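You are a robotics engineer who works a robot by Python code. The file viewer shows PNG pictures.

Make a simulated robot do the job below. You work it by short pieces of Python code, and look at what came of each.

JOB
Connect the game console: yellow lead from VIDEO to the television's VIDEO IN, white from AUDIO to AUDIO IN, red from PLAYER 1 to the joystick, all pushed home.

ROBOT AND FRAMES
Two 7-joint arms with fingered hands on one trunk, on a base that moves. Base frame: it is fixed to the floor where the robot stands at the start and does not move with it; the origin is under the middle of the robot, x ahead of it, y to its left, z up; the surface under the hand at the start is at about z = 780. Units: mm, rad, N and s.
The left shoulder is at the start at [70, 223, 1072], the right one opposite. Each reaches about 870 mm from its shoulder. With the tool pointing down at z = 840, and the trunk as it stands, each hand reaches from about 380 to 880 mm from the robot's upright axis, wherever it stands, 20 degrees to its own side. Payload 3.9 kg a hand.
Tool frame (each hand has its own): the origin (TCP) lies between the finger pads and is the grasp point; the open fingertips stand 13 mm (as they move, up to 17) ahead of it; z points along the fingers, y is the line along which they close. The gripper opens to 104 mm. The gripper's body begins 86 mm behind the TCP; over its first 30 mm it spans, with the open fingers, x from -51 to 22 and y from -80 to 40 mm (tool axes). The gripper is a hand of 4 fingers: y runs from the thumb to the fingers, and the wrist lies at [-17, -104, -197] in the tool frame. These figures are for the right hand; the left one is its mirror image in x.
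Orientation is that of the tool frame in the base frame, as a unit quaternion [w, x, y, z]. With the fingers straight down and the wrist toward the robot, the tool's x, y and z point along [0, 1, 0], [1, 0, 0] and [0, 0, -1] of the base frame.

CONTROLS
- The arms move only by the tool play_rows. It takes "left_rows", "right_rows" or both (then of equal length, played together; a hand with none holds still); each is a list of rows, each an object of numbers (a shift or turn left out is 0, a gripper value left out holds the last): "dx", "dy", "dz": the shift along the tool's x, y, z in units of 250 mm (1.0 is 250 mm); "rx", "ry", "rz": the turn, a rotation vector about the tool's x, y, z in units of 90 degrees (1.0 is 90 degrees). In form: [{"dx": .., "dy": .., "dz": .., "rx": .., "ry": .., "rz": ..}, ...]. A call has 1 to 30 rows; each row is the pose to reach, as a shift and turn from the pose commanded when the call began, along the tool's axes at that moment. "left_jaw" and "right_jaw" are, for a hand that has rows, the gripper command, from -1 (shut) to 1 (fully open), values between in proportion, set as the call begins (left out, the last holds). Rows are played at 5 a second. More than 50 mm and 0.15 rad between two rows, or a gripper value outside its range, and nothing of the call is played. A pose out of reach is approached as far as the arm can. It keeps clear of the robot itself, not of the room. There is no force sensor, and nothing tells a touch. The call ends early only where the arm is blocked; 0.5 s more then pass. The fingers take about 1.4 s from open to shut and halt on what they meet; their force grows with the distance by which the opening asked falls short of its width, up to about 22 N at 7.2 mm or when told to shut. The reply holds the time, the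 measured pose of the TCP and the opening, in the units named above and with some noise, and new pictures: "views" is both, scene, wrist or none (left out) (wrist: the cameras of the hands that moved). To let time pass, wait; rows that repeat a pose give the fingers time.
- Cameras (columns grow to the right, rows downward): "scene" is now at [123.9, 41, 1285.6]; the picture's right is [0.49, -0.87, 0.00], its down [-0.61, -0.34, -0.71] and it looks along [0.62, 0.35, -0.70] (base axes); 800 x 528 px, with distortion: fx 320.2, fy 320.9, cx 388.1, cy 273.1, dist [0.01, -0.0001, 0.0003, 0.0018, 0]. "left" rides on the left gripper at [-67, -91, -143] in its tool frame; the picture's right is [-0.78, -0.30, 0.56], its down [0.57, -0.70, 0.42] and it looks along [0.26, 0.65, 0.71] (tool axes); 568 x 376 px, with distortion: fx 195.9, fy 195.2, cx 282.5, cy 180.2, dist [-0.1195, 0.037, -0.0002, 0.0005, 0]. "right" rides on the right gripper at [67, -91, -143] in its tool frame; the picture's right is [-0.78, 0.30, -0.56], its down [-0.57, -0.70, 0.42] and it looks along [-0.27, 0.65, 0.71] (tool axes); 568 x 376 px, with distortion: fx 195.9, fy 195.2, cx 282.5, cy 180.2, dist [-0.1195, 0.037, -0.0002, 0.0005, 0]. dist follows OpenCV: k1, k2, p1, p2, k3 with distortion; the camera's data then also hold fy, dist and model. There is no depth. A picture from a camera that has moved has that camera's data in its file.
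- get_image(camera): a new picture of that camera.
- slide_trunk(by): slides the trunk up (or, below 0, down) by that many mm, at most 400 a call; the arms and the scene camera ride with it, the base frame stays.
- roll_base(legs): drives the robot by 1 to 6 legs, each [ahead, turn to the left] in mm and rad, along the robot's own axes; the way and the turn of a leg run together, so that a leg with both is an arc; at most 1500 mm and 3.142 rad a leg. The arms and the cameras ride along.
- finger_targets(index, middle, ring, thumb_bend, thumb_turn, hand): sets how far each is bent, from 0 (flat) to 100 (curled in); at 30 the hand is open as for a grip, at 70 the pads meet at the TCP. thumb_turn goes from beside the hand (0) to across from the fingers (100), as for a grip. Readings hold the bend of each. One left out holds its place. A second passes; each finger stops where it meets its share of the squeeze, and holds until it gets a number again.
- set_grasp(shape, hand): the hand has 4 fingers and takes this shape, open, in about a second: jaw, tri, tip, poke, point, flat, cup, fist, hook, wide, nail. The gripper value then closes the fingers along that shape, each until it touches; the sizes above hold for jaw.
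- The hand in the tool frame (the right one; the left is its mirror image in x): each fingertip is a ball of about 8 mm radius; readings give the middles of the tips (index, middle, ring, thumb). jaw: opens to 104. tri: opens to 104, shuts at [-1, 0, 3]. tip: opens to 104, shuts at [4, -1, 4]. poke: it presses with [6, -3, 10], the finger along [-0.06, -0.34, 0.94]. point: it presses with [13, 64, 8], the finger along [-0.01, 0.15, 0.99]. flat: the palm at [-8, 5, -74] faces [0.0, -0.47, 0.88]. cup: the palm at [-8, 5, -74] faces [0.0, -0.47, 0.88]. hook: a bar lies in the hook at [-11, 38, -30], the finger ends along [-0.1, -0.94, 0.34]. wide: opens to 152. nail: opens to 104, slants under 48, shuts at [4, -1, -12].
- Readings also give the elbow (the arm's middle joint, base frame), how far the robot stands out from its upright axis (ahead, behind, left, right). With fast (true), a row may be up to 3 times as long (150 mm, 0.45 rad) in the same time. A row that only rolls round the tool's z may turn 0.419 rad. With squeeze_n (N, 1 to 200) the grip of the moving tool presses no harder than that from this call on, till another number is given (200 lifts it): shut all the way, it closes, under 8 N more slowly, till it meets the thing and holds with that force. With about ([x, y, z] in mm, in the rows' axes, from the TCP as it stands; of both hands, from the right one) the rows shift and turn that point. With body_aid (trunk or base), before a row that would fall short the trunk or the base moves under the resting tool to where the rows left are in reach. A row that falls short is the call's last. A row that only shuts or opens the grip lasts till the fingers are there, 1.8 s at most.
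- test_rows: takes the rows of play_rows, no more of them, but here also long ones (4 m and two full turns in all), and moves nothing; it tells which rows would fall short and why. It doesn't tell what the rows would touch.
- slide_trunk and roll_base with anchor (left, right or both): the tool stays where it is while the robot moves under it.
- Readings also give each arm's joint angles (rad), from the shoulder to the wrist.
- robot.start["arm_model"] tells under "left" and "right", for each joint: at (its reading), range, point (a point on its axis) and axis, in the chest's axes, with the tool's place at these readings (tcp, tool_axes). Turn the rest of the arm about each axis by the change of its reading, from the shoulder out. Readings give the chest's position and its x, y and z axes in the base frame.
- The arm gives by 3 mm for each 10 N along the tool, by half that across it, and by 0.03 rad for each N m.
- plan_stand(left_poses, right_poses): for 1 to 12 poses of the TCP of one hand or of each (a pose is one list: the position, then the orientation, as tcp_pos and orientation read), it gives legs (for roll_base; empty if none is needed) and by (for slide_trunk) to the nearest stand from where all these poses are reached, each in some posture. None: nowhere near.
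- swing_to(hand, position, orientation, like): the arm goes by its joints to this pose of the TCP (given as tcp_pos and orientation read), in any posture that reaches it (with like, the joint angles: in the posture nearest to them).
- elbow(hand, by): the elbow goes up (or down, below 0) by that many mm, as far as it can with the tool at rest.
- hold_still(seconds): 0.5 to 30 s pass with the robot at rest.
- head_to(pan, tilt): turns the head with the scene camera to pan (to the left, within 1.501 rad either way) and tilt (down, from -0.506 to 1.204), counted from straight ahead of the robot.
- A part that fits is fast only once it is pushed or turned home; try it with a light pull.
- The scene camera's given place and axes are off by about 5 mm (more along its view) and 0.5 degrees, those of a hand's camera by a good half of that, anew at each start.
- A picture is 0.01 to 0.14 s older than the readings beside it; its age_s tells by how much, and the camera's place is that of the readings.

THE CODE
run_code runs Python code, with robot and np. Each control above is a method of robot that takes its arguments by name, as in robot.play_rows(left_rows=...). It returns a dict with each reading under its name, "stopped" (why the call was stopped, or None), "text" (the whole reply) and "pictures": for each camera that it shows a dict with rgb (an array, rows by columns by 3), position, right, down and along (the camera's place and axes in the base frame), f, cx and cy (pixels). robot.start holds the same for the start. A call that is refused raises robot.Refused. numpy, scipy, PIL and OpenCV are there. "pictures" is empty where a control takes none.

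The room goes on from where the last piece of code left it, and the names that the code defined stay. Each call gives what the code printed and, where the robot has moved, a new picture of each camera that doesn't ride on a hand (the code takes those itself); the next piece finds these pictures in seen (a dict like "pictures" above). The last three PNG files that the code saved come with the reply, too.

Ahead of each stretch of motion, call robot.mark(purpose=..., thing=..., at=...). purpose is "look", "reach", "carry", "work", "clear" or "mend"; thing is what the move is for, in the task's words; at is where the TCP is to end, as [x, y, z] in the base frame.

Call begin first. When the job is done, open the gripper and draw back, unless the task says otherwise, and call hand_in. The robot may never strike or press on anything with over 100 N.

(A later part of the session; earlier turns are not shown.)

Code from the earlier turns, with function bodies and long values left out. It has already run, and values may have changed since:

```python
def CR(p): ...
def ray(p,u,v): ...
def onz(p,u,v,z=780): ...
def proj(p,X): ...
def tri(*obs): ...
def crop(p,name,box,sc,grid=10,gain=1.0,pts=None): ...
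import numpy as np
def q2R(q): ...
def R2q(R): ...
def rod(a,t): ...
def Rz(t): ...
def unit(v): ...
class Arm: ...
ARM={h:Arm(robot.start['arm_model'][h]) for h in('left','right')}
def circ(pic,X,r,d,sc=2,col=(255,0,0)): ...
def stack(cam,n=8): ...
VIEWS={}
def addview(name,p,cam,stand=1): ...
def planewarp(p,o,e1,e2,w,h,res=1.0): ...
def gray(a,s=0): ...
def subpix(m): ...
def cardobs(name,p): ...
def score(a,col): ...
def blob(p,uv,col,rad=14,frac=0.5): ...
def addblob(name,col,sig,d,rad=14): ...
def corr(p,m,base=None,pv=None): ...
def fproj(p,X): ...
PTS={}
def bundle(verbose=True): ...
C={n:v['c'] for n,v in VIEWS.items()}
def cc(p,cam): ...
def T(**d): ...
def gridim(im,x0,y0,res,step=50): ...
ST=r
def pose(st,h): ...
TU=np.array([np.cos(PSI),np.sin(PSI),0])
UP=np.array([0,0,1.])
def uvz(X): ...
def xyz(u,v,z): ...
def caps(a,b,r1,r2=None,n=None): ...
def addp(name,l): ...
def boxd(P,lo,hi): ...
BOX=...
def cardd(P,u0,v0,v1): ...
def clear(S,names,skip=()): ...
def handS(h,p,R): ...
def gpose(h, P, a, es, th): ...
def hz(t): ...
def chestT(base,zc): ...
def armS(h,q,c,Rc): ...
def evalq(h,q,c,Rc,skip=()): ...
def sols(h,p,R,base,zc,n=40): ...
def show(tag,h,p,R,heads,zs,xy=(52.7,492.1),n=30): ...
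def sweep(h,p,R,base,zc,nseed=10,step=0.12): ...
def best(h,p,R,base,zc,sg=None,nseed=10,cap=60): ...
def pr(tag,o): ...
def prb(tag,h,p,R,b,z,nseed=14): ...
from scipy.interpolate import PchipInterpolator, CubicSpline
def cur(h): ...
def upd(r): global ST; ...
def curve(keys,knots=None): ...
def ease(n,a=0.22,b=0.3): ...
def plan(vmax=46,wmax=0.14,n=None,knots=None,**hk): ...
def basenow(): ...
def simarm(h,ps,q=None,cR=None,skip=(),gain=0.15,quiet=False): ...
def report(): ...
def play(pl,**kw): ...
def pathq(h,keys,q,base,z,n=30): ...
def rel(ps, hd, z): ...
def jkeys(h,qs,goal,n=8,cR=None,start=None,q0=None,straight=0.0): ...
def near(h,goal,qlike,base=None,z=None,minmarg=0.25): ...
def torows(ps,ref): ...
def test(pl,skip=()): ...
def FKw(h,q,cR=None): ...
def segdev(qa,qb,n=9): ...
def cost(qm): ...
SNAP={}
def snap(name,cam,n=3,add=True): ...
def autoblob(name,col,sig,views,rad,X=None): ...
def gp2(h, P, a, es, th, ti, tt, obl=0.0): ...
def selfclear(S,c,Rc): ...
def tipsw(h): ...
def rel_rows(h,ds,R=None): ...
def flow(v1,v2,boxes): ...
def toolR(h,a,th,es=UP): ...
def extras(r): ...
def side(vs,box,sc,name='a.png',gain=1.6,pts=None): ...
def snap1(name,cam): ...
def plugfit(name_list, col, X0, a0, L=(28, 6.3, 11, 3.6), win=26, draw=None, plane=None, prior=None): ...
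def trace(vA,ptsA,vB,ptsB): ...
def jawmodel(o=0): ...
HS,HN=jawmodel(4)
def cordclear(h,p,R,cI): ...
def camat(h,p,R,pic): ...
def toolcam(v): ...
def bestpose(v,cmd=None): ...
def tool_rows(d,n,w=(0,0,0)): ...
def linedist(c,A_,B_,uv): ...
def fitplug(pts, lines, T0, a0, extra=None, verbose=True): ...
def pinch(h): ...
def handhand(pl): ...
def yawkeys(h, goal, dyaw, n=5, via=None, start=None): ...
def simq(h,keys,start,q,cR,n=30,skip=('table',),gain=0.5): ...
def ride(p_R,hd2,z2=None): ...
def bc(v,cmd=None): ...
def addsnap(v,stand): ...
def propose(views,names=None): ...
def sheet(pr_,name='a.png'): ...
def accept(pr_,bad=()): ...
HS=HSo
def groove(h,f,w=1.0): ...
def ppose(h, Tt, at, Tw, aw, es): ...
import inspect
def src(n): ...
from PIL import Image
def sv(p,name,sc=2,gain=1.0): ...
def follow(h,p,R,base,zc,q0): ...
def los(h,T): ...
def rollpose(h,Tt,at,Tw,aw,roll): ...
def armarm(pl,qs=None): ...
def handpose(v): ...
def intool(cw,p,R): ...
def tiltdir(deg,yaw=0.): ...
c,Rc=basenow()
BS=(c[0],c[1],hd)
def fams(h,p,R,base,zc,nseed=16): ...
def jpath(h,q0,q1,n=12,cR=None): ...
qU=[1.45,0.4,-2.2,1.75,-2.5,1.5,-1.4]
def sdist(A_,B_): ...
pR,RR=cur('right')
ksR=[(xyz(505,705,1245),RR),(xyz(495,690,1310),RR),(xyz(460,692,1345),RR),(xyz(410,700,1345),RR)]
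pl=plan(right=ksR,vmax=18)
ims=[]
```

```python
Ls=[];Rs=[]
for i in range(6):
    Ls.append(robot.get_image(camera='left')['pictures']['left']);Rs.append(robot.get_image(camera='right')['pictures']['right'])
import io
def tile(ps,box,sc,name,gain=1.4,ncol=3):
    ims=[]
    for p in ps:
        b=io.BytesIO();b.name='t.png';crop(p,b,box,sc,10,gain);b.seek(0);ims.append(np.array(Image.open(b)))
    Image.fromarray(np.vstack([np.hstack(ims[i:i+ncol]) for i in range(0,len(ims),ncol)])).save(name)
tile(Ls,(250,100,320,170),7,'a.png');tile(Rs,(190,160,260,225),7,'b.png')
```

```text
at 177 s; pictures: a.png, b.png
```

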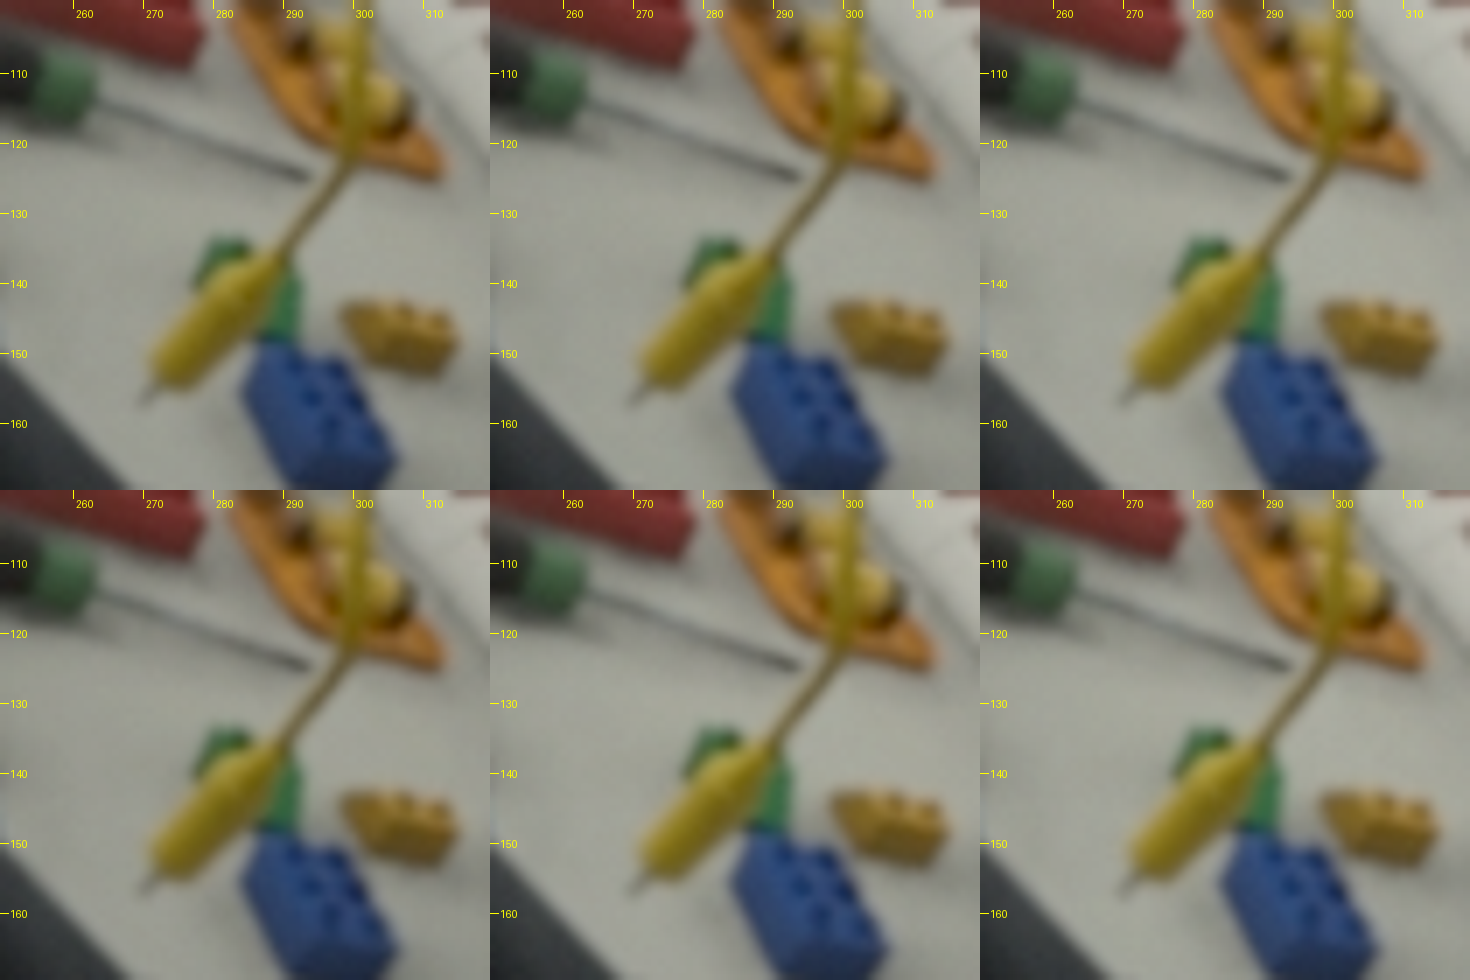

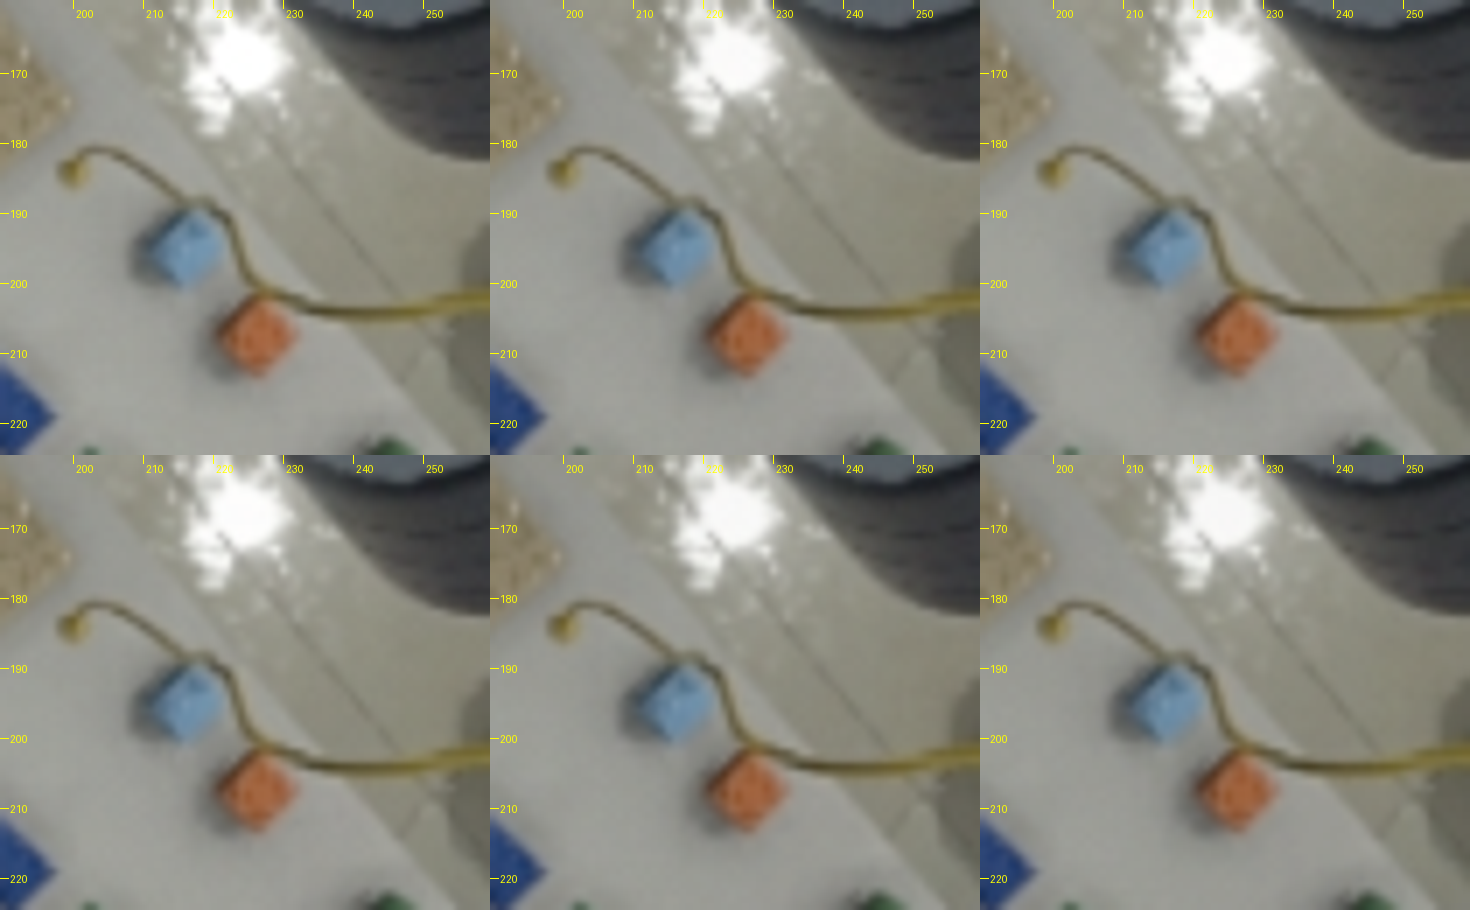

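```python
pL=snap('L45','left',3,add=False);pR=snap('R45','right',3,add=False)
cL=bc('L45');cR=bc('R45')
T_,a_=fitplug([(cL,0,(269.5,157.3),.5),(cL,12,(273.3,153.3),.6),(cL,40,(283.3,141.3),.8),(cL,51,(289,136.3),1.),(cR,26,(199.7,184.3),.7),(cR,51,(200.3,183),1.5)],[],xyz(380,770,840),-UP)
print(uvz(T_),uvz(a_),uvz(cur('right')[0]))
```

```text
tip [298.4  771.21 831.89] a [-0.1   0.27 -0.96] res [-0.2  0.4  0.3 -0.5  0.7  0.2 -0.6  0.2  0.7 -0.2  0.1  0.2] sd [1.06 1.94 1.24 1.47 2.31]
[356.84 745.97 831.89] [-0.08  0.28 -0.96] [ 409.21  700.6  1343.9 ]
at 177 s; pictures: none, as the robot has not moved
```

```python
C['L45']=cL;C['R45']=cR
def yellowrows(p,rows,x0,x1):
    a=p['rgb'].astype(float);s=(a[...,0]+a[...,1])/2-a[...,2];out=[]
    for y in rows:
        w=s[y,x0:x1];out.append((x0+int(np.argmax(w)),y,w.max()))
    return out
crop(SNAP['L45']['p'],'a.png',(255,0,385,165),6,10,1.4)
crop(SNAP['R45']['p'],'b.png',(190,165,290,225),12,10,1.4)
```

```text
at 177 s; pictures: a.png, b.png
```

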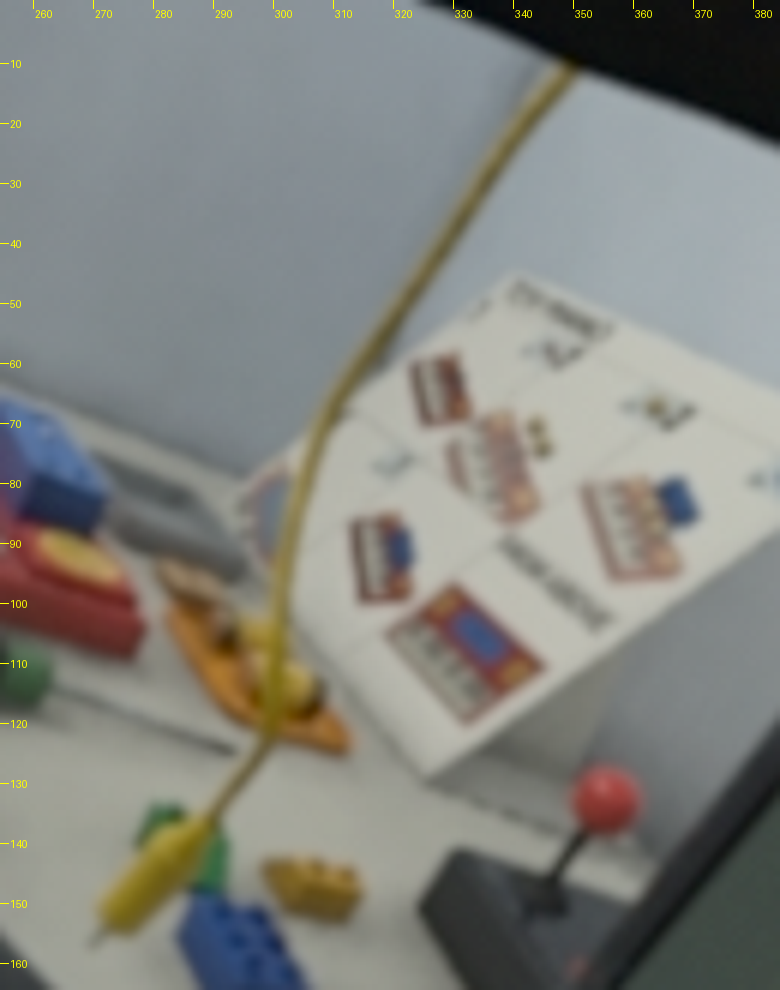

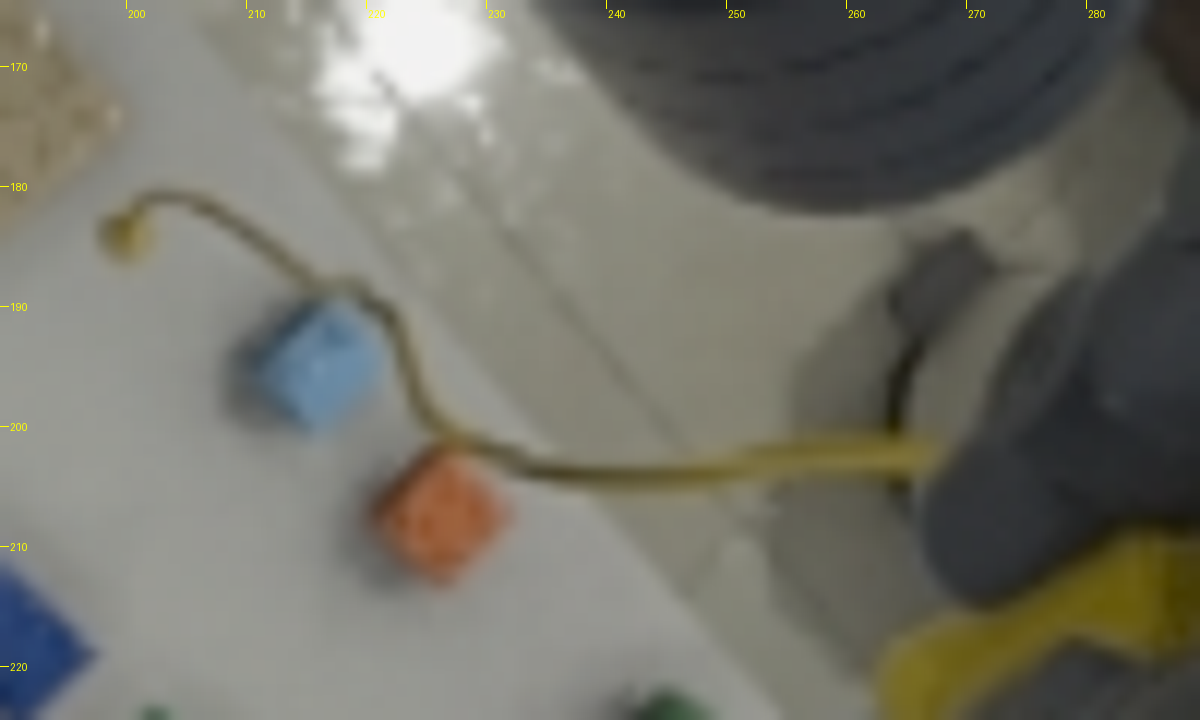

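```python
pS=snap('S45','scene',3,add=False)
ptsR=[(200.3,183),(202,181),(206,181.3),(211,185),(215.5,188.5),(219,188.7),(222,191),(223.5,196),(226,200.5),(231,203),(240,204.3),(252,203),(267,202.5)]
t1=trace('L45',[(294,130),(299.5,122),(300.5,110),(301,98),(304,82),(310,66),(320,51),(330,37),(340,22),(349,11)],'R45',ptsR)
t2=trace('S45',[(157,315),(140,303),(120,290),(100,275),(80,255),(60,229),(40,203)],'R45',ptsR)
print(np.round([np.r_[uvz(x[:3]),x[3]] for x in t1],1));print(np.round([np.r_[uvz(x[:3]),x[3]] for x in t2],1))
```

```text
[[ 361.4  727.7  893.7    0. ]
 [ 360.8  724.   907.6    0.1]
 [ 355.4  726.   921.4    0. ]
 [ 353.1  734.1  932.7    0. ]
 [ 353.1  745.5  948.6    0. ]
 [ 354.1  751.8  966.5    0.2]
 [ 355.4  748.6  985.2    0. ]
 [ 357.2  745.9 1001.5    0.1]
 [ 359.   744.5 1017.5    0.1]
 [ 361.3  742.5 1028.9    0.1]]
[[ 386.7  739.  1175.1    0.1]
 [ 379.1  736.6 1211.1    0.1]
 [ 372.7  736.4 1243.8    0.1]
 [ 373.3  741.5 1268.2   11.2]
 [ 375.6  743.5 1295.    24.6]
 [ 380.   743.1 1323.8   39.7]
 [ 382.7  741.4 1350.    55.8]]
at 177 s; pictures: none, as the robot has not moved
```

```python
def dense(P,step=6):
    P=np.array(P,float);d=np.r_[0,np.cumsum(np.linalg.norm(np.diff(P,axis=0),axis=1))];s=np.arange(0,d[-1],step);return np.c_[[np.interp(s,d,P[:,i]) for i in range(3)]].T
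cI=dense([T_-51*a_]+[xyz(*p) for p in [(361,728,894),(361,724,908),(355,726,921),(353,734,933),(353,745,949),(354,752,966),(357,746,1001),(361,742,1029),(387,739,1175),(379,740,1240),(385,750,1310)]])
cord=np.c_[cI,np.full(len(cI),2)];SR=np.vstack([armS('right',np.array(ST['right_joint angles']),c,Rc)[0][3:],handS('right',*cur('right'))])
for yaw in (230,250,270,290,310,330):
  for th_ in (38,48):
    g=gpose('left',T_-29*a_,a_,hz(np.radians(yaw)),np.radians(th_))
    o=follow('left',*g,BS,c[2],qU)
    if not o: print(yaw,th_,None);continue
    for e in o:
        S=armS('left',e['q'],c,Rc)[0];e['cord']=sdist(S,cord);e['R']=sdist(S,SR);e['s2']=min(e['cord']/40,e['R']/50,e['marg']/0.25,e['self']/40)
    e=max(o,key=lambda e:e['s2'])
    print(yaw,th_,clear(handS('left',*g),HN),'palm',cordclear('left',*g,cI),'cord',round(e['cord']),'R',round(e['R']),end=' ');pr('',[e])
```

```text
230 38 (51.3, 'plate', 'index') palm 38.7 cord 2 R -4  (181.9, 'table', 'fore') 76.9 0.04 3 [ 1.59  0.2  -2.53  2.04 -2.82  1.57 -1.65] [ 285.  732. 1302.]
230 48 (51.7, 'plate', 'index') palm 31.4 cord 0 R -24  (200.5, 'table', 'fore') 85.9 0.03 5 [ 1.68  0.29 -2.52  2.1  -2.83  1.38 -1.58] [ 284.  749. 1336.]
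250 38 (52.2, 'plate', 'index') palm 40.7 cord 15 R 68  (156.8, 'table', 'fore') 96.2 0.06 5 [ 1.34  0.42 -2.23  1.91 -2.8   1.78 -1.87] [ 259.  803. 1254.]
250 48 (52.5, 'plate', 'index') palm 33.7 cord 21 R 53  (180.8, 'table', 'fore') 95.2 0.11 5 [ 1.43  0.5  -2.24  1.99 -2.75  1.61 -1.77] [ 260.  818. 1286.]
270 38 (53.8, 'plate', 'index') palm 41.5 cord 29 R 20  (131.0, 'table', 'fore') 106.4 0.15 3 [ 1.53  0.06 -2.41  1.6  -2.18  1.67 -1.54] [ 282.  695. 1274.]
270 48 (54.0, 'plate', 'index') palm 34.9 cord 27 R 87  (158.0, 'plate', 'fore') 121.3 0.2 6 [ 1.29  0.49 -2.05  1.81 -2.63  1.81 -1.74] [ 248.  822. 1247.]
290 38 (49.6, 'table', 'cam') palm 42.1 cord 26 R 36  (112.2, 'TV', 'fore') 104.3 0.19 3 [ 1.47  0.05 -2.37  1.35 -1.95  1.74 -1.53] [ 278.  698. 1257.]
290 48 (56.3, 'plate', 'index') palm 35.4 cord 14 R 85  (122.0, 'TV', 'fore') 130.7 0.1 6 [ 1.26  0.4  -2.    1.57 -2.41  1.91 -1.58] [ 253.  799. 1233.]
310 38 (44.0, 'table', 'cam') palm 42.4 cord 28 R 50  (52.1, 'TV', 'fore') 100.9 0.17 3 [ 1.42  0.03 -2.4   1.1  -1.7   1.79 -1.5 ] [ 275.  695. 1244.]
310 48 (48.1, 'TV', 'index') palm 35.4 cord 13 R 20  (66.9, 'TV', 'fore') 111.6 0.21 3 [ 1.5   0.13 -2.36  1.29 -1.73  1.67 -1.33] [ 282.  715. 1273.]
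330 38 (-11.6, 'TV', 'wrist') palm 42.4 cord 23 R 68  (-9.2, 'TV', 'fore') 100.0 0.13 6 [ 1.35  0.06 -2.38  0.86 -1.53  1.88 -1.45] [ 268.  707. 1225.]
330 48 (9.0, 'TV', 'wrist') palm 34.2 cord 17 R 25  (11.4, 'TV', 'fore') 109.0 0.11 3 [ 1.49  0.09 -2.45  1.09 -1.43  1.68 -1.26] [ 281.  709. 1267.]
at 177 s; pictures: none, as the robot has not moved
```

```python
print(robot.start['left_joint angles'],robot.start['right_joint angles'],robot.start['left_elbow'])
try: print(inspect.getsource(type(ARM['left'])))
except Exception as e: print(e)
for yaw in (150,170,190,210):
  for th_ in (45,):
    g=gpose('left',T_-29*a_,a_,hz(np.radians(yaw)),np.radians(th_));print(yaw,cordclear('left',*g,cI),clear(handS('left',*g),HN));fams('left',*g,BS,c[2])
```

```text
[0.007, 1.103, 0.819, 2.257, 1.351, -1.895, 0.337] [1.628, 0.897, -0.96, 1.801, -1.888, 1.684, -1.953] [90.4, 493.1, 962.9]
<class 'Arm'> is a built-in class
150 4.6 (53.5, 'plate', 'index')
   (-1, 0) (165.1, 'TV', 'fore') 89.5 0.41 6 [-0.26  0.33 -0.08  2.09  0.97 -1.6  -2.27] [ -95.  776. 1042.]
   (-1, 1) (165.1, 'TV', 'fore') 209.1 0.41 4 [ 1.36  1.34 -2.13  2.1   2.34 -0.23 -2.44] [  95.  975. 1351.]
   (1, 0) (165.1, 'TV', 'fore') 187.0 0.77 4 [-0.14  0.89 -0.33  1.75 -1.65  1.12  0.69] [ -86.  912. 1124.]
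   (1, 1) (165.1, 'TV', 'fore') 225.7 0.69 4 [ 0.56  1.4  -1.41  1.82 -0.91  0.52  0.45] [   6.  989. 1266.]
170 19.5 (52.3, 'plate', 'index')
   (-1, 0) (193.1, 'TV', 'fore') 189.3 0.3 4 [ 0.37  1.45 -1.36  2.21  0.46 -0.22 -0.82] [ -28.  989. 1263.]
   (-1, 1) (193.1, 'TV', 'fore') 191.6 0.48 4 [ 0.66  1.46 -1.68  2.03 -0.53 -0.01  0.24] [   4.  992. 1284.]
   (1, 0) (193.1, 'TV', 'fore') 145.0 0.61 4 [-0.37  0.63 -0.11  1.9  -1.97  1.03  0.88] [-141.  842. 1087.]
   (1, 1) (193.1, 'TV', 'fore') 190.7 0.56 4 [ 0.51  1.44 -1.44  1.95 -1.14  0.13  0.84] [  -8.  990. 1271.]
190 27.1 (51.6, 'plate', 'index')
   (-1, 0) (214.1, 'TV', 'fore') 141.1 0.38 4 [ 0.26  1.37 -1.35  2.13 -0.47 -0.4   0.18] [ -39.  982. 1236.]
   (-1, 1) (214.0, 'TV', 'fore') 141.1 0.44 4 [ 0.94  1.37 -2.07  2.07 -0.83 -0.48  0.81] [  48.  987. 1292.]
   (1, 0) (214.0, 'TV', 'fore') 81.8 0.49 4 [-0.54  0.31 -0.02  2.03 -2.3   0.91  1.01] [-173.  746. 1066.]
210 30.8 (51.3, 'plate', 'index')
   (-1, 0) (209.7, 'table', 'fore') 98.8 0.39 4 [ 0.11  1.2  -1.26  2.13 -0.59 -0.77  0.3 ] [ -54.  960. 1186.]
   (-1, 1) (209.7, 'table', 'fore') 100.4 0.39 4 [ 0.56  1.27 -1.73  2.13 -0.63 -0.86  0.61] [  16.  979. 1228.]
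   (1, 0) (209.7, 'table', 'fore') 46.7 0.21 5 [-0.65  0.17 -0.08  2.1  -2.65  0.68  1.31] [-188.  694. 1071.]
at 177 s; pictures: none, as the robot has not moved
```

```python
pR,RR=cur('right')
ksR=[(xyz(432,722,1322),RR),(xyz(437,727,1292),RR),(xyz(460,734,1284),RR),(xyz(510,748,1279),RR)]
pl=plan(right=ksR,vmax=12)
armarm(pl)
if test(pl):
    robot.mark(purpose='mend',thing="yellow lead's slipped plug",at=[float(x) for x in ksR[-1][0].round()])
    r=play(pl);report()
    pS=snap('S46','scene',3,add=False);pL=snap('L46','left',3,add=False);pR=snap('R46','right',3,add=False)
    crop(pL,'a.png',(200,0,400,230),5,10,1.4);crop(pR,'b.png',(150,130,300,250),8,10,1.4)
```

```text
arm-arm (79, 7)
right 18 rows hand (236.1, 'handle', 'index', 17) arm (277.3, 'wall', 'fore', 17) marg (0.24, 6, 17) self 90.1 q [ 1.93  0.07 -1.43  0.37 -0.84  1.76  0.68] elbow [ 320.  461. 1409.]
['every row is in reach']
right err [ 1.45 -2.61  1.5 ] mrad [-0.51 -7.46  0.1 ]
["right joints allow a turn about the tool's z of: [1.92, -0.175]"]
left [281.3 636.4 861.1] w 0.0 q [ 1.22  0.04 -2.22  1.68 -2.52  2.01  1.02] elbow [253.6, 704.0, 1191.8] arm (160.1, 'table', 'fore') hand (37.7, 'plate', 'ring')
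right [ 452.4  782.4 1280.5] w 0.3 q [ 1.89  0.06 -1.19  0.37 -1.09  1.8   0.7 ] elbow [321.2, 462.2, 1401.4] arm (278.2, 'wall', 'fore') hand (236.3, 'handle', 'index')
t 180.7 chest [-37.4, 469.1, 1314.0] [-36.1, 468.0, 0.245]
at 182 s; pictures: scene, a.png, b.png
```

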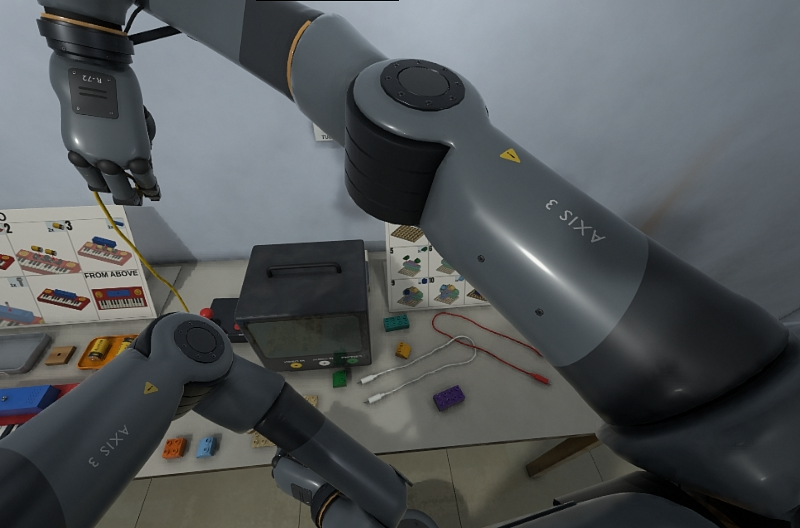

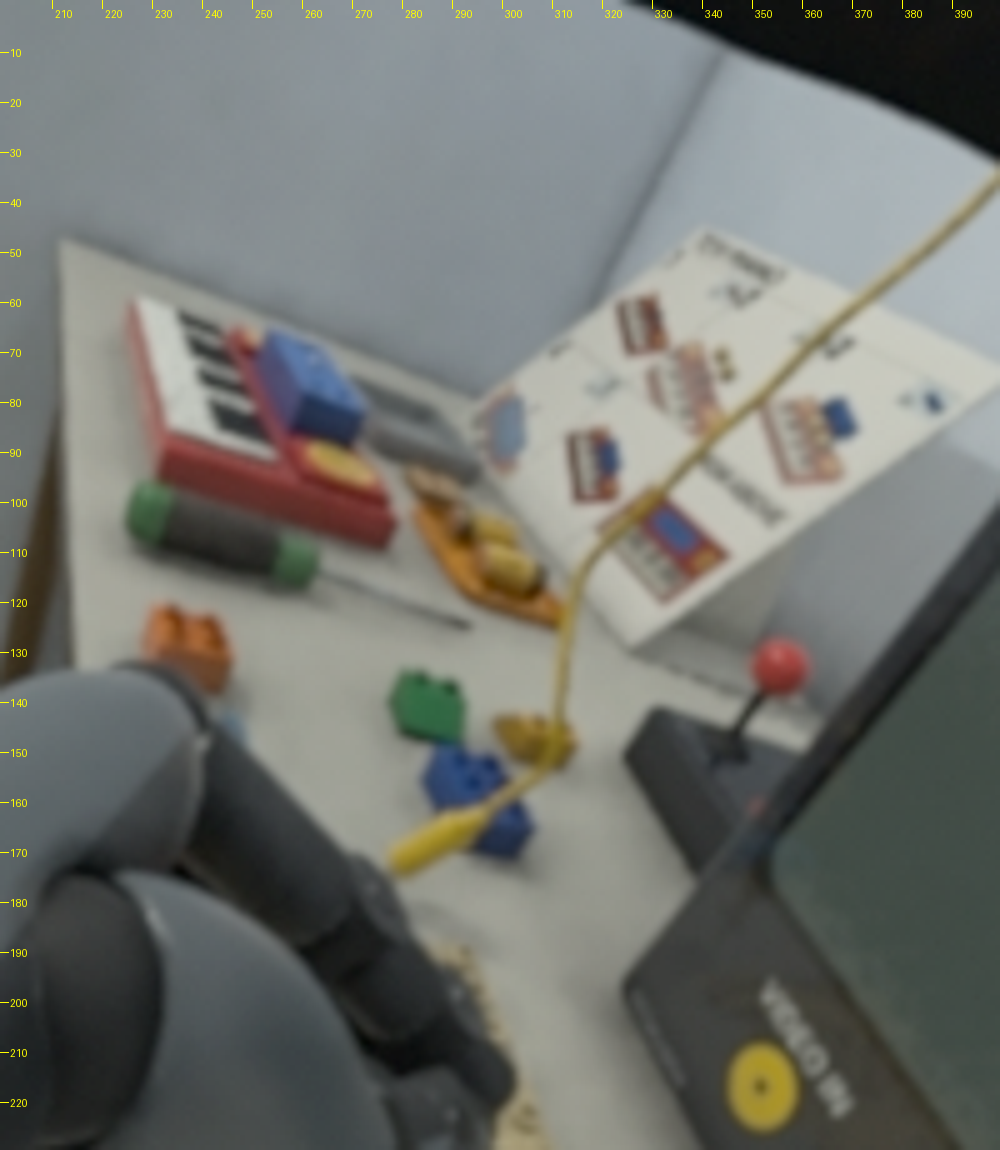

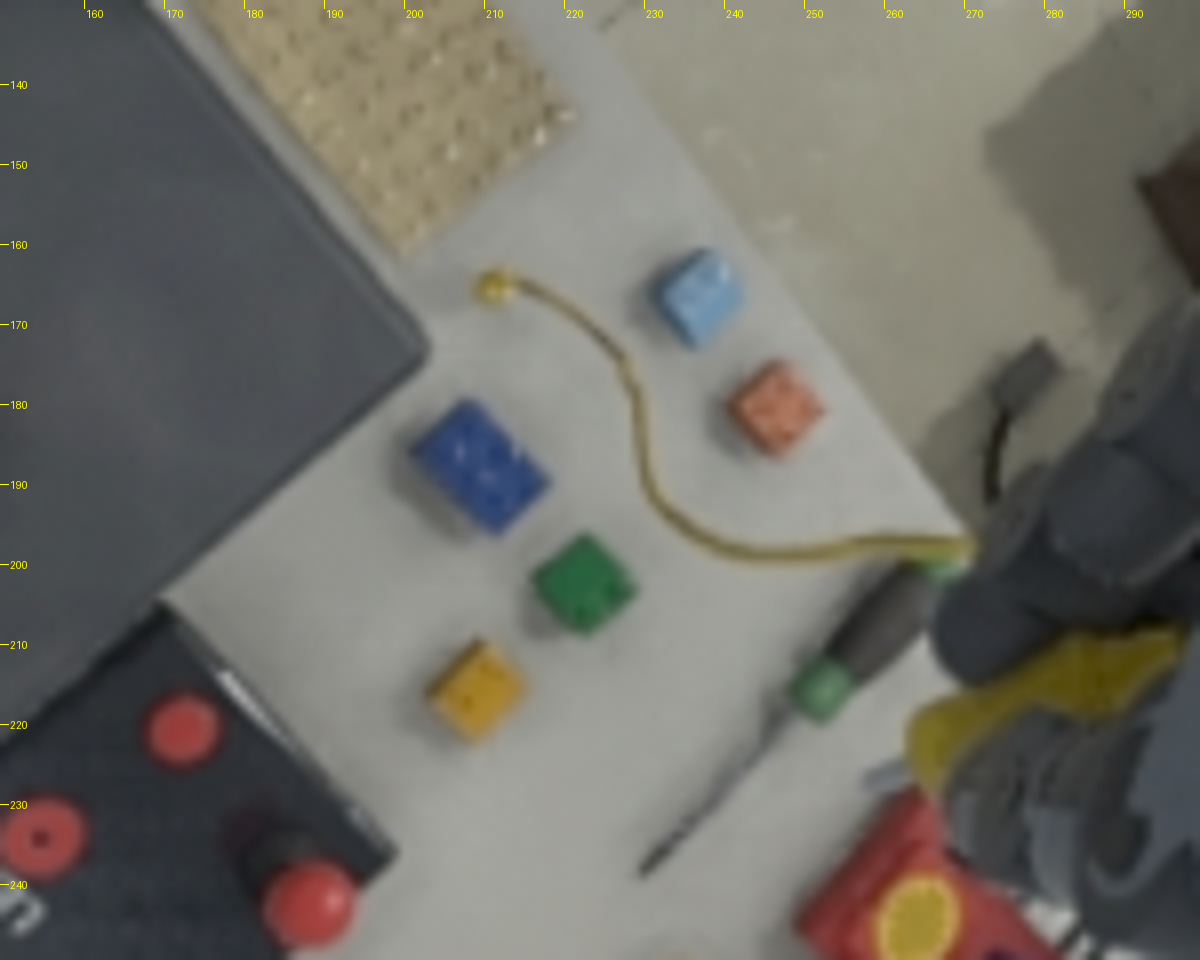

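```python
crop(pL,'a.png',(265,140,320,190),18,5,1.4);crop(pR,'b.png',(200,155,230,180),30,5,1.4)
for v in ['S46','L46','R46']: addsnap(v,5)
pp_=propose(['S46','L46','R46']);sheet(pp_,'c.png')
```

```text
at 182 s; pictures: a.png, b.png, c.png
```

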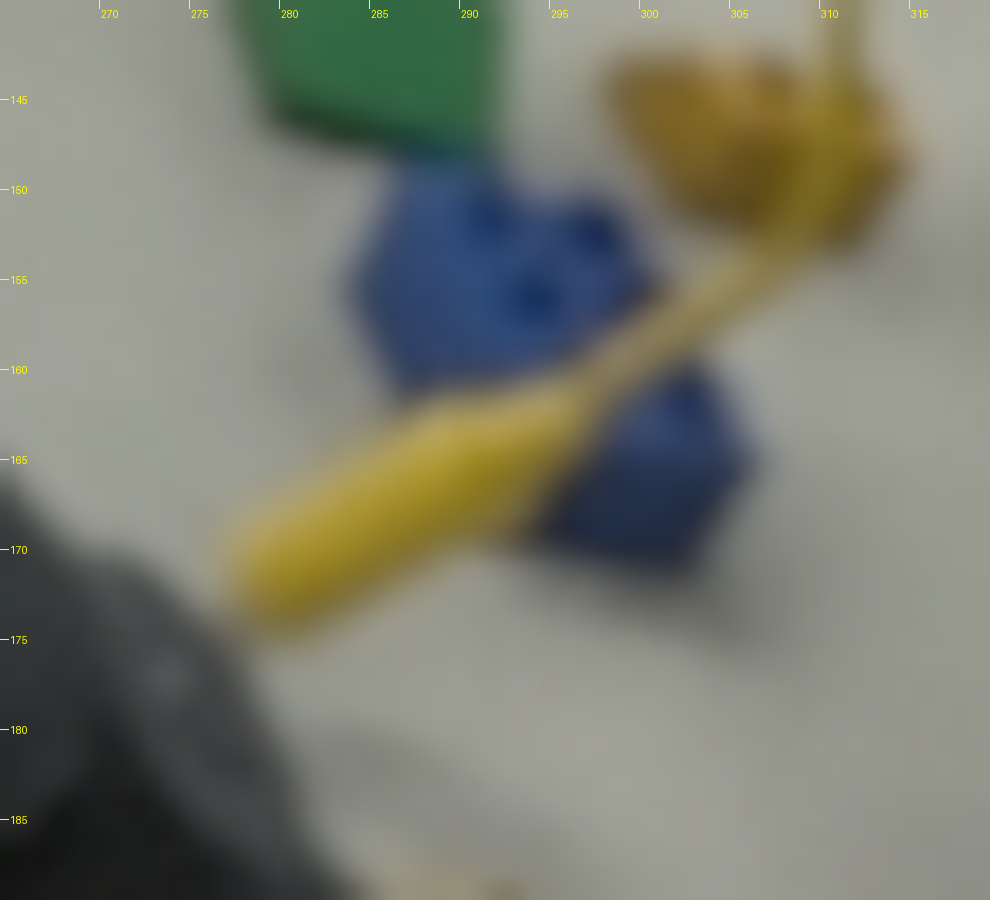

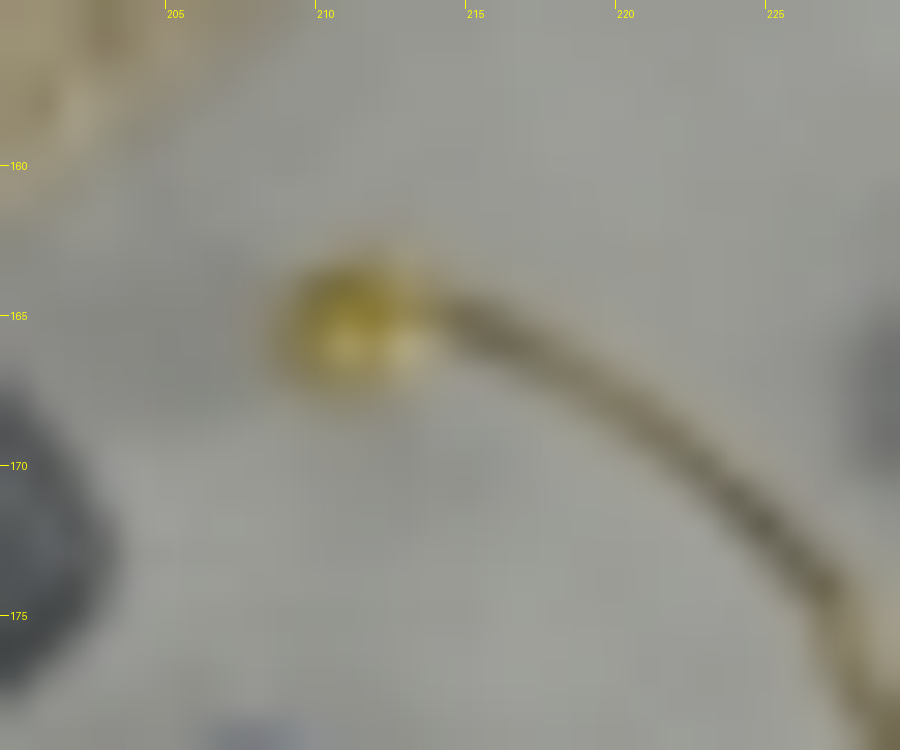

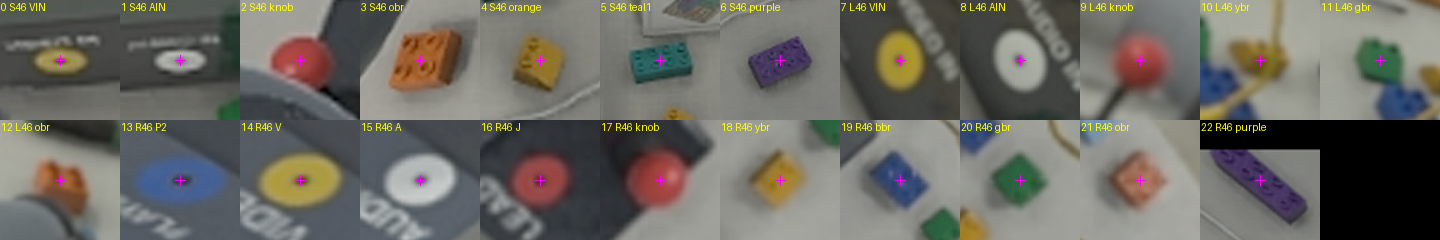

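```python
accept(pp_,bad=(2,10,12,22));bundle(False);print({k:PTS[k].round(1) for k in['VIN','AIN','J','V','A','P1']})
for v in ['S46','L46','R46']: C[v]=VIEWS[v]['c']
cL=C['L46'];cR=C['R46']
T_,a_=fitplug([(cL,12,(278.7,172.3),.5),(cL,40,(291,165.3),.7),(cL,51,(296.5,162.2),.8),(cR,26,(211.1,165.6),.4),(cR,51,(212,165.2),1.2)],[(cL,(284.5,169),.4)],xyz(390,770,785),-UP)
print(uvz(T_),uvz(a_))
ptsR=[(212,165),(216,165.8),(220,168),(224,171.3),(227,174.5),(229,180),(230,188),(233,194),(239,198),(247,199),(258,197.3),(270,197.3)]
t1=trace('L46',[(302,158.5),(309,153),(311,143),(312.5,128),(316,114),(330,99),(350,80),(375,57),(398,35)],'R46',ptsR)
print(np.round([np.r_[uvz(x[:3]),x[3]] for x in t1],1))
cI=dense([T_-51*a_]+[x[:3] for x in t1]+[cur('right')[0]+[-25,50,-40]])
cord=np.c_[cI,np.full(len(cI),2)];SR=np.vstack([armS('right',np.array(ST['right_joint angles']),c,Rc)[0][3:],handS('right',*cur('right'))])
for yaw in (235,250,265,280,295):
  for th_ in (42,50,58):
    g=gpose('left',T_-29*a_,a_,hz(np.radians(yaw)),np.radians(th_))
    o=follow('left',*g,BS,c[2],qU)
    if not o: print(yaw,th_,None);continue
    for e in o:
        S=armS('left',e['q'],c,Rc)[0];e['cord']=sdist(S,cord);e['R']=sdist(S,SR);e['s2']=min(e['cord']/40,e['R']/50,e['marg']/0.25,e['self']/40)
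    e=max(o,key=lambda e:e['s2'])
    print(yaw,th_,clear(handS('left',*g),HN),'palm',cordclear('left',*g,cI),'cord',round(e['cord']),'R',round(e['R']),end=' ');pr('',[e])
```

```text
{'VIN': array([429.1, 685.4, 818. ]), 'AIN': array([434.2, 620.6, 817.8]), 'J': array([589. , 846.4, 819.7]), 'V': array([695.7, 678.8, 820. ]), 'A': array([691.1, 739.1, 821. ]), 'P1': array([704.7, 559. , 821.7])}
tip [332.91 795.2  780.81] a [-0.38  0.22 -0.9 ] res [ 0.4  0.2  0.1 -0.1 -0.4  0.1  1.2 -0.1 -1.3  0.4 -0.2] sd [1.63 1.85 1.1  2.76 4.4 ]
[393.1  767.24 780.81] [-0.36  0.25 -0.9 ]
[[ 414.2  749.9  839.4    1.9]
 [ 417.7  746.5  854.5    1.9]
 [ 414.7  751.7  869.7    0.1]
 [ 411.6  764.1  888.9    0. ]
 [ 413.3  777.1  907.2    0.1]
 [ 421.8  777.1  935.8    0.1]
 [ 434.4  775.9  971.3    0. ]
 [ 459.1  785.8 1013.1    0.1]
 [ 471.1  783.8 1049.2    0.1]]
235 42 (-0.1, 'plate', 'index') palm 36.6 cord 115 R 77  (131.7, 'TV', 'fore') 145.2 0.2 5 [ 1.5   0.5  -2.34  1.78 -2.66  1.08 -2.07] [ 263.  817. 1304.]
235 50 (1.7, 'plate', 'index') palm 32.0 cord 102 R 97  (116.9, 'TV', 'fore') 155.6 0.26 5 [ 1.49  0.63 -2.27  1.77 -2.6   0.95 -2.16] [ 248.  848. 1312.]
235 58 (3.5, 'plate', 'index') palm 27.7 cord 82 R 122  (98.1, 'TV', 'fore') 167.7 0.36 5 [ 1.43  0.77 -2.17  1.75 -2.51  0.83 -2.31] [ 224.  882. 1311.]
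250 42 (0.4, 'plate', 'index') palm 37.4 cord 114 R 82  (119.7, 'TV', 'fore') 141.0 0.33 3 [ 1.41  0.46 -2.24  1.65 -2.53  1.26 -2.09] [ 261.  811. 1276.]
250 50 (2.8, 'plate', 'index') palm 33.5 cord 111 R 89  (107.3, 'TV', 'fore') 148.7 0.35 3 [ 1.43  0.55 -2.22  1.67 -2.48  1.14 -2.09] [ 255.  830. 1291.]
250 58 (4.7, 'plate', 'index') palm 29.0 cord 97 R 106  (93.0, 'TV', 'fore') 159.2 0.41 3 [ 1.41  0.67 -2.15  1.69 -2.44  1.03 -2.15] [ 239.  860. 1297.]
265 42 (6.0, 'plate', 'index') palm 38.3 cord 113 R 89  (99.7, 'TV', 'fore') 132.3 0.39 3 [ 1.34  0.39 -2.17  1.48 -2.42  1.42 -2.08] [ 261.  795. 1250.]
265 50 (7.4, 'table', 'index') palm 34.2 cord 111 R 100  (89.7, 'TV', 'fore') 144.5 0.43 5 [ 1.32  0.52 -2.09  1.55 -2.43  1.35 -2.09] [ 249.  828. 1258.]
265 58 (7.8, 'table', 'index') palm 30.1 cord 102 R 108  (80.5, 'TV', 'fore') 153.0 0.47 5 [ 1.34  0.6  -2.07  1.59 -2.39  1.23 -2.07] [ 242.  848. 1272.]
280 42 (7.7, 'table', 'index') palm 39.2 cord 116 R 101  (69.0, 'TV', 'fore') 120.6 0.44 3 [ 1.27  0.3  -2.12  1.27 -2.31  1.56 -2.06] [ 258.  774. 1224.]
280 50 (8.0, 'table', 'index') palm 34.9 cord 108 R 106  (64.1, 'TV', 'fore') 133.7 0.49 6 [ 1.25  0.43 -2.02  1.37 -2.35  1.51 -2.03] [ 250.  808. 1232.]
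280 58 (8.4, 'table', 'index') palm 30.8 cord 101 R 108  (60.5, 'TV', 'fore') 144.1 0.53 5 [ 1.27  0.52 -2.    1.45 -2.33  1.41 -1.98] [ 244.  831. 1248.]
295 42 (5.2, 'TV', 'mid') palm 40.0 cord 124 R 113  (30.5, 'TV', 'fore') 103.6 0.38 3 [ 1.24  0.16 -2.19  0.99 -2.1   1.63 -2.01] [ 258.  737. 1206.]
295 50 (5.5, 'TV', 'index') palm 35.4 cord 110 R 102  (30.9, 'TV', 'fore') 118.1 0.42 6 [ 1.26  0.28 -2.1   1.13 -2.15  1.58 -1.93] [ 258.  769. 1221.]
295 58 (5.2, 'TV', 'index') palm 30.9 cord 100 R 97  (33.1, 'TV', 'fore') 130.3 0.5 3 [ 1.29  0.39 -2.07  1.25 -2.15  1.5  -1.84] [ 257.  795. 1238.]
at 182 s; pictures: none, as the robot has not moved
```

```python
gG=gpose('left',T_-29*a_,a_,hz(np.radians(268)),np.radians(60));print(gG[0],clear(handS('left',*gG),HN),cordclear('left',*gG,cI))
pre=(gG[0]-42*gG[1][:,2],gG[1])
o=follow('left',*pre,BS,c[2],qU);pr('',o[:1]);q1=o[0]['q']
ks=jkeys('left',[q1],pre,n=10,straight=0.6)
ks=[(p+np.array([0,0,22])*np.sin(np.pi*s),R) for (p,R),s in zip(ks,np.linspace(0,1,11)[1:])]
pl=plan(left=ks,knots={'left':np.linspace(0,1,11)})
test(pl);armarm(pl)
for i in range(0,len(pl['left']),3): print(i,uvz(pl['left'][i][0]).round(),clear(handS('left',*pl['left'][i]),HN),round(sdist(handS('left',*pl['left'][i]),cord)))
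```

```text
[343.69 787.52 808.93] (8.0, 'table', 'index') 29.0
 (64.8, 'TV', 'fore') 151.8 0.55 5 [ 1.37  0.59 -2.    1.6  -2.31  1.31 -2.07] [ 248.  841. 1283.]
left 25 rows hand (4.1, 'TV', 'ring', 24) arm (64.9, 'TV', 'fore', 24) marg (0.04, 6, 0) self 57.3 q [ 1.55  0.45 -2.23  1.57 -2.13  1.16 -1.95] elbow [ 272.  797. 1317.]
['every row is in reach']
arm-arm (50, 14)
0 [331. 614. 861.] (38.1, 'plate', 'ring') 132
3 [339. 624. 860.] (42.3, 'plate', 'ring') 118
6 [351. 641. 858.] (50.2, 'plate', 'thumb') 96
9 [362. 658. 856.] (47.4, 'plate', 'thumb') 73
12 [372. 675. 852.] (45.9, 'plate', 'thumb') 51
15 [384. 693. 848.] (42.4, 'TV', 'index') 28
18 [397. 711. 842.] (24.0, 'TV', 'index') 5
21 [409. 724. 839.] (11.2, 'TV', 'ring') 0
24 [414. 729. 837.] (4.1, 'TV', 'ring') 9
at 182 s; pictures: scene
```

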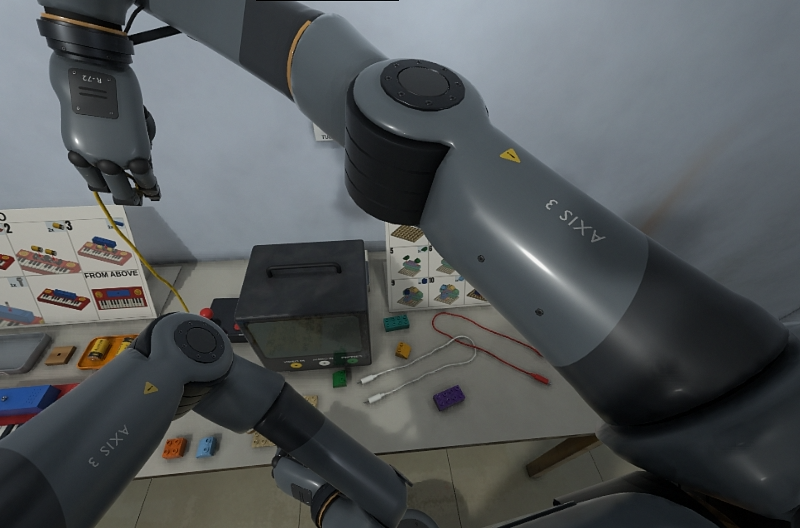

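```python
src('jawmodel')
HS0=HS.copy()
```

```text
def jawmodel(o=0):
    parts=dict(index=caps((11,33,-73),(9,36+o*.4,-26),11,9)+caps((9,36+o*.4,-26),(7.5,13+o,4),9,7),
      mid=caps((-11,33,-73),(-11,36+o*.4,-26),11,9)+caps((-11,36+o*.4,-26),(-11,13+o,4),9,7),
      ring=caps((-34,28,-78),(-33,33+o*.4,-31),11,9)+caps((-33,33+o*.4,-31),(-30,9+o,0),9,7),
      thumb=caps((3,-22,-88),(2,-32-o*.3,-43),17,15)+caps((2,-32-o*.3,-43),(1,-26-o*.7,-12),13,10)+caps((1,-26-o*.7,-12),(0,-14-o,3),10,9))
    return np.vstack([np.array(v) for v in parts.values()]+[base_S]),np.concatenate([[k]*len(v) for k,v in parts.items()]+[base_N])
at 182 s; pictures: none, as the robot has not moved
```

```python
HS,HN=jawmodel(9);BOX['TV']=((480,477,700),(678,724,1017))
plugS=np.c_[dense([T_,T_-40*a_],4),[2,2,2,6.3,6.3,6.3,6.3,6.3,6.3,6.3]]
for yaw in (235,245,255):
  for th_ in (48,56):
    es=hz(np.radians(yaw));g=gpose('left',T_-29*a_,a_,es,np.radians(th_));es_=unit(es-a_*(es@a_))
    pre=(g[0]-32*g[1][:,2]+12*es_,g[1])
    o=follow('left',*g,BS,c[2],qU)
    print(yaw,th_,clear(handS('left',*g),HN),clear(handS('left',*g),HN,('plate','table')),clear(handS('left',*pre),HN),'cord',[round(sdist(handS('left',g[0]*(1-s)+s*pre[0],g[1]),cord)) for s in (0,.5,1)],end=' ');pr('',o[:1])
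```

```text
Traceback (most recent call last):
  File "code117", line 2, in <module>
    plugS=np.c_[dense([T_,T_-40*a_],4),[2,2,2,6.3,6.3,6.3,6.3,6.3,6.3,6.3]]
          ~~~~~^^^^^^^^^^^^^^^^^^^^^^^^^^^^^^^^^^^^^^^^^^^^^^^^^^^^^^^^^^^^
ValueError: all the input array dimensions except for the concatenation axis must match exactly, but along dimension 0, the array at index 0 has size 11 and the array at index 1 has size 10
at 182 s; pictures: none, as the robot has not moved
```

```python
for yaw in (235,245,255):
  for th_ in (48,56):
    es=hz(np.radians(yaw));g=gpose('left',T_-29*a_,a_,es,np.radians(th_));es_=unit(es-a_*(es@a_))
    pre=(g[0]-32*g[1][:,2]+12*es_,g[1])
    o=follow('left',*g,BS,c[2],qU)
    print(yaw,th_,clear(handS('left',*g),HN),clear(handS('left',*g),HN,('plate','table')),clear(handS('left',*pre),HN),'cord',[round(sdist(handS('left',g[0]*(1-s)+s*pre[0],g[1]),cord)) for s in (0,.5,1)],end=' ');pr('',o[:1])
```

```text
235 48 (-0.6, 'plate', 'index') (23.9, 'TV', 'ring') (16.2, 'plate', 'index') cord [18, 10, 13]  (117.6, 'TV', 'fore') 149.8 0.24 3 [ 1.52  0.56 -2.33  1.77 -2.61  0.96 -2.09] [ 258.  830. 1315.]
235 56 (1.2, 'plate', 'index') (21.4, 'TV', 'ring') (19.2, 'plate', 'index') cord [19, 12, 11]  (98.8, 'TV', 'fore') 162.9 0.33 5 [ 1.47  0.71 -2.22  1.76 -2.53  0.85 -2.24] [ 235.  868. 1315.]
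245 48 (0.4, 'plate', 'index') (22.2, 'TV', 'ring') (13.7, 'plate', 'index') cord [18, 10, 13]  (111.2, 'TV', 'fore') 148.6 0.31 3 [ 1.45  0.54 -2.25  1.71 -2.53  1.11 -2.1 ] [ 256.  829. 1296.]
245 56 (2.4, 'plate', 'index') (19.1, 'TV', 'ring') (16.9, 'plate', 'index') cord [19, 12, 11]  (95.4, 'TV', 'fore') 159.3 0.38 5 [ 1.43  0.67 -2.18  1.72 -2.48  0.99 -2.17] [ 240.  859. 1302.]
255 48 (4.1, 'plate', 'index') (19.7, 'TV', 'ring') (11.5, 'plate', 'index') cord [18, 10, 14]  (101.6, 'TV', 'fore') 144.7 0.37 3 [ 1.4   0.5  -2.2   1.63 -2.46  1.23 -2.08] [ 257.  821. 1279.]
255 56 (5.5, 'table', 'index') (16.1, 'TV', 'ring') (14.9, 'plate', 'index') cord [19, 12, 12]  (88.7, 'TV', 'fore') 155.7 0.42 5 [ 1.38  0.63 -2.12  1.66 -2.44  1.13 -2.12] [ 242.  852. 1285.]
at 182 s; pictures: none, as the robot has not moved
```

```python
es=hz(np.radians(258));a2=unit(a_+0.12*TU);gG=gpose('left',T_-30*a_,a2,es,np.radians(56));es_=unit(es-a_*(es@a_))
pre=(gG[0]-32*gG[1][:,2]+12*es_,gG[1]);print(clear(handS('left',*gG),HN),clear(handS('left',*pre),HN),gG[1].T@a_)
o=follow('left',*pre,BS,c[2],qU);pr('',o[:1]);q1=o[0]['q']
ks=jkeys('left',[q1],pre,n=10,straight=1.0);p0=cur('left')[0]
fP=PchipInterpolator([0,0.45,0.8,1],np.array([p0,xyz(372,655,868),pre[0]+26*es_+[0,0,8],pre[0]]),axis=0)
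ks=[(fP(s),R) for (p,R),s in zip(ks,np.linspace(0,1,11)[1:])]
pl=plan(left=ks,knots={'left':np.linspace(0,1,11)})
ok=test(pl);armarm(pl)
cl=[(clear(handS('left',*x),HN)[0],sdist(handS('left',*x),cord)) for x in pl['left']];print(np.round(cl).T)
if ok and np.min(cl)>7:
    robot.mark(purpose='mend',thing="yellow lead's slipped plug",at=[float(x) for x in pre[0].round()])
    r=play(pl,left_jaw=-0.45);report()
    pS=snap('S47','scene',3,add=False);pL=snap('L47','left',4,add=False);pR=snap('R47','right',3,add=False)
    crop(pL,'a.png',(240,160,360,280),8,10,1.6,pts=fproj(bc('L47'),T_-np.outer([0,12,40,51],a_)));crop(pR,'b.png',(170,125,250,205),12,10,1.4)
```

```text
(8.3, 'table', 'index') (17.3, 'plate', 'index') [-0.58 -0.11  0.81]
 (109.7, 'TV', 'fore') 142.4 0.38 3 [ 1.48  0.48 -2.19  1.71 -2.43  1.26 -1.88] [ 265.  809. 1298.]
left 25 rows hand (17.3, 'plate', 'index', 24) arm (109.8, 'TV', 'fore', 24) marg (0.03, 6, 0) self 54.7 q [ 1.56  0.39 -2.29  1.69 -2.35  1.2  -1.8 ] elbow [ 276.  782. 1313.]
['every row is in reach']
arm-arm (51, 16)
[[ 39.  41.  44.  48.  52.  57.  58.  58.  58.  58.  57.  57.  53.  48.  42.  37.  33.  28.  24.  22.  20.  19.  18.  18.  17.]
 [128. 125. 122. 117. 111. 104.  98.  90.  83.  77.  70.  64.  55.  45.  36.  28.  20.  14.   9.   7.   6.   6.   6.   7.   7.]]
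at 182 s; pictures: scene
```

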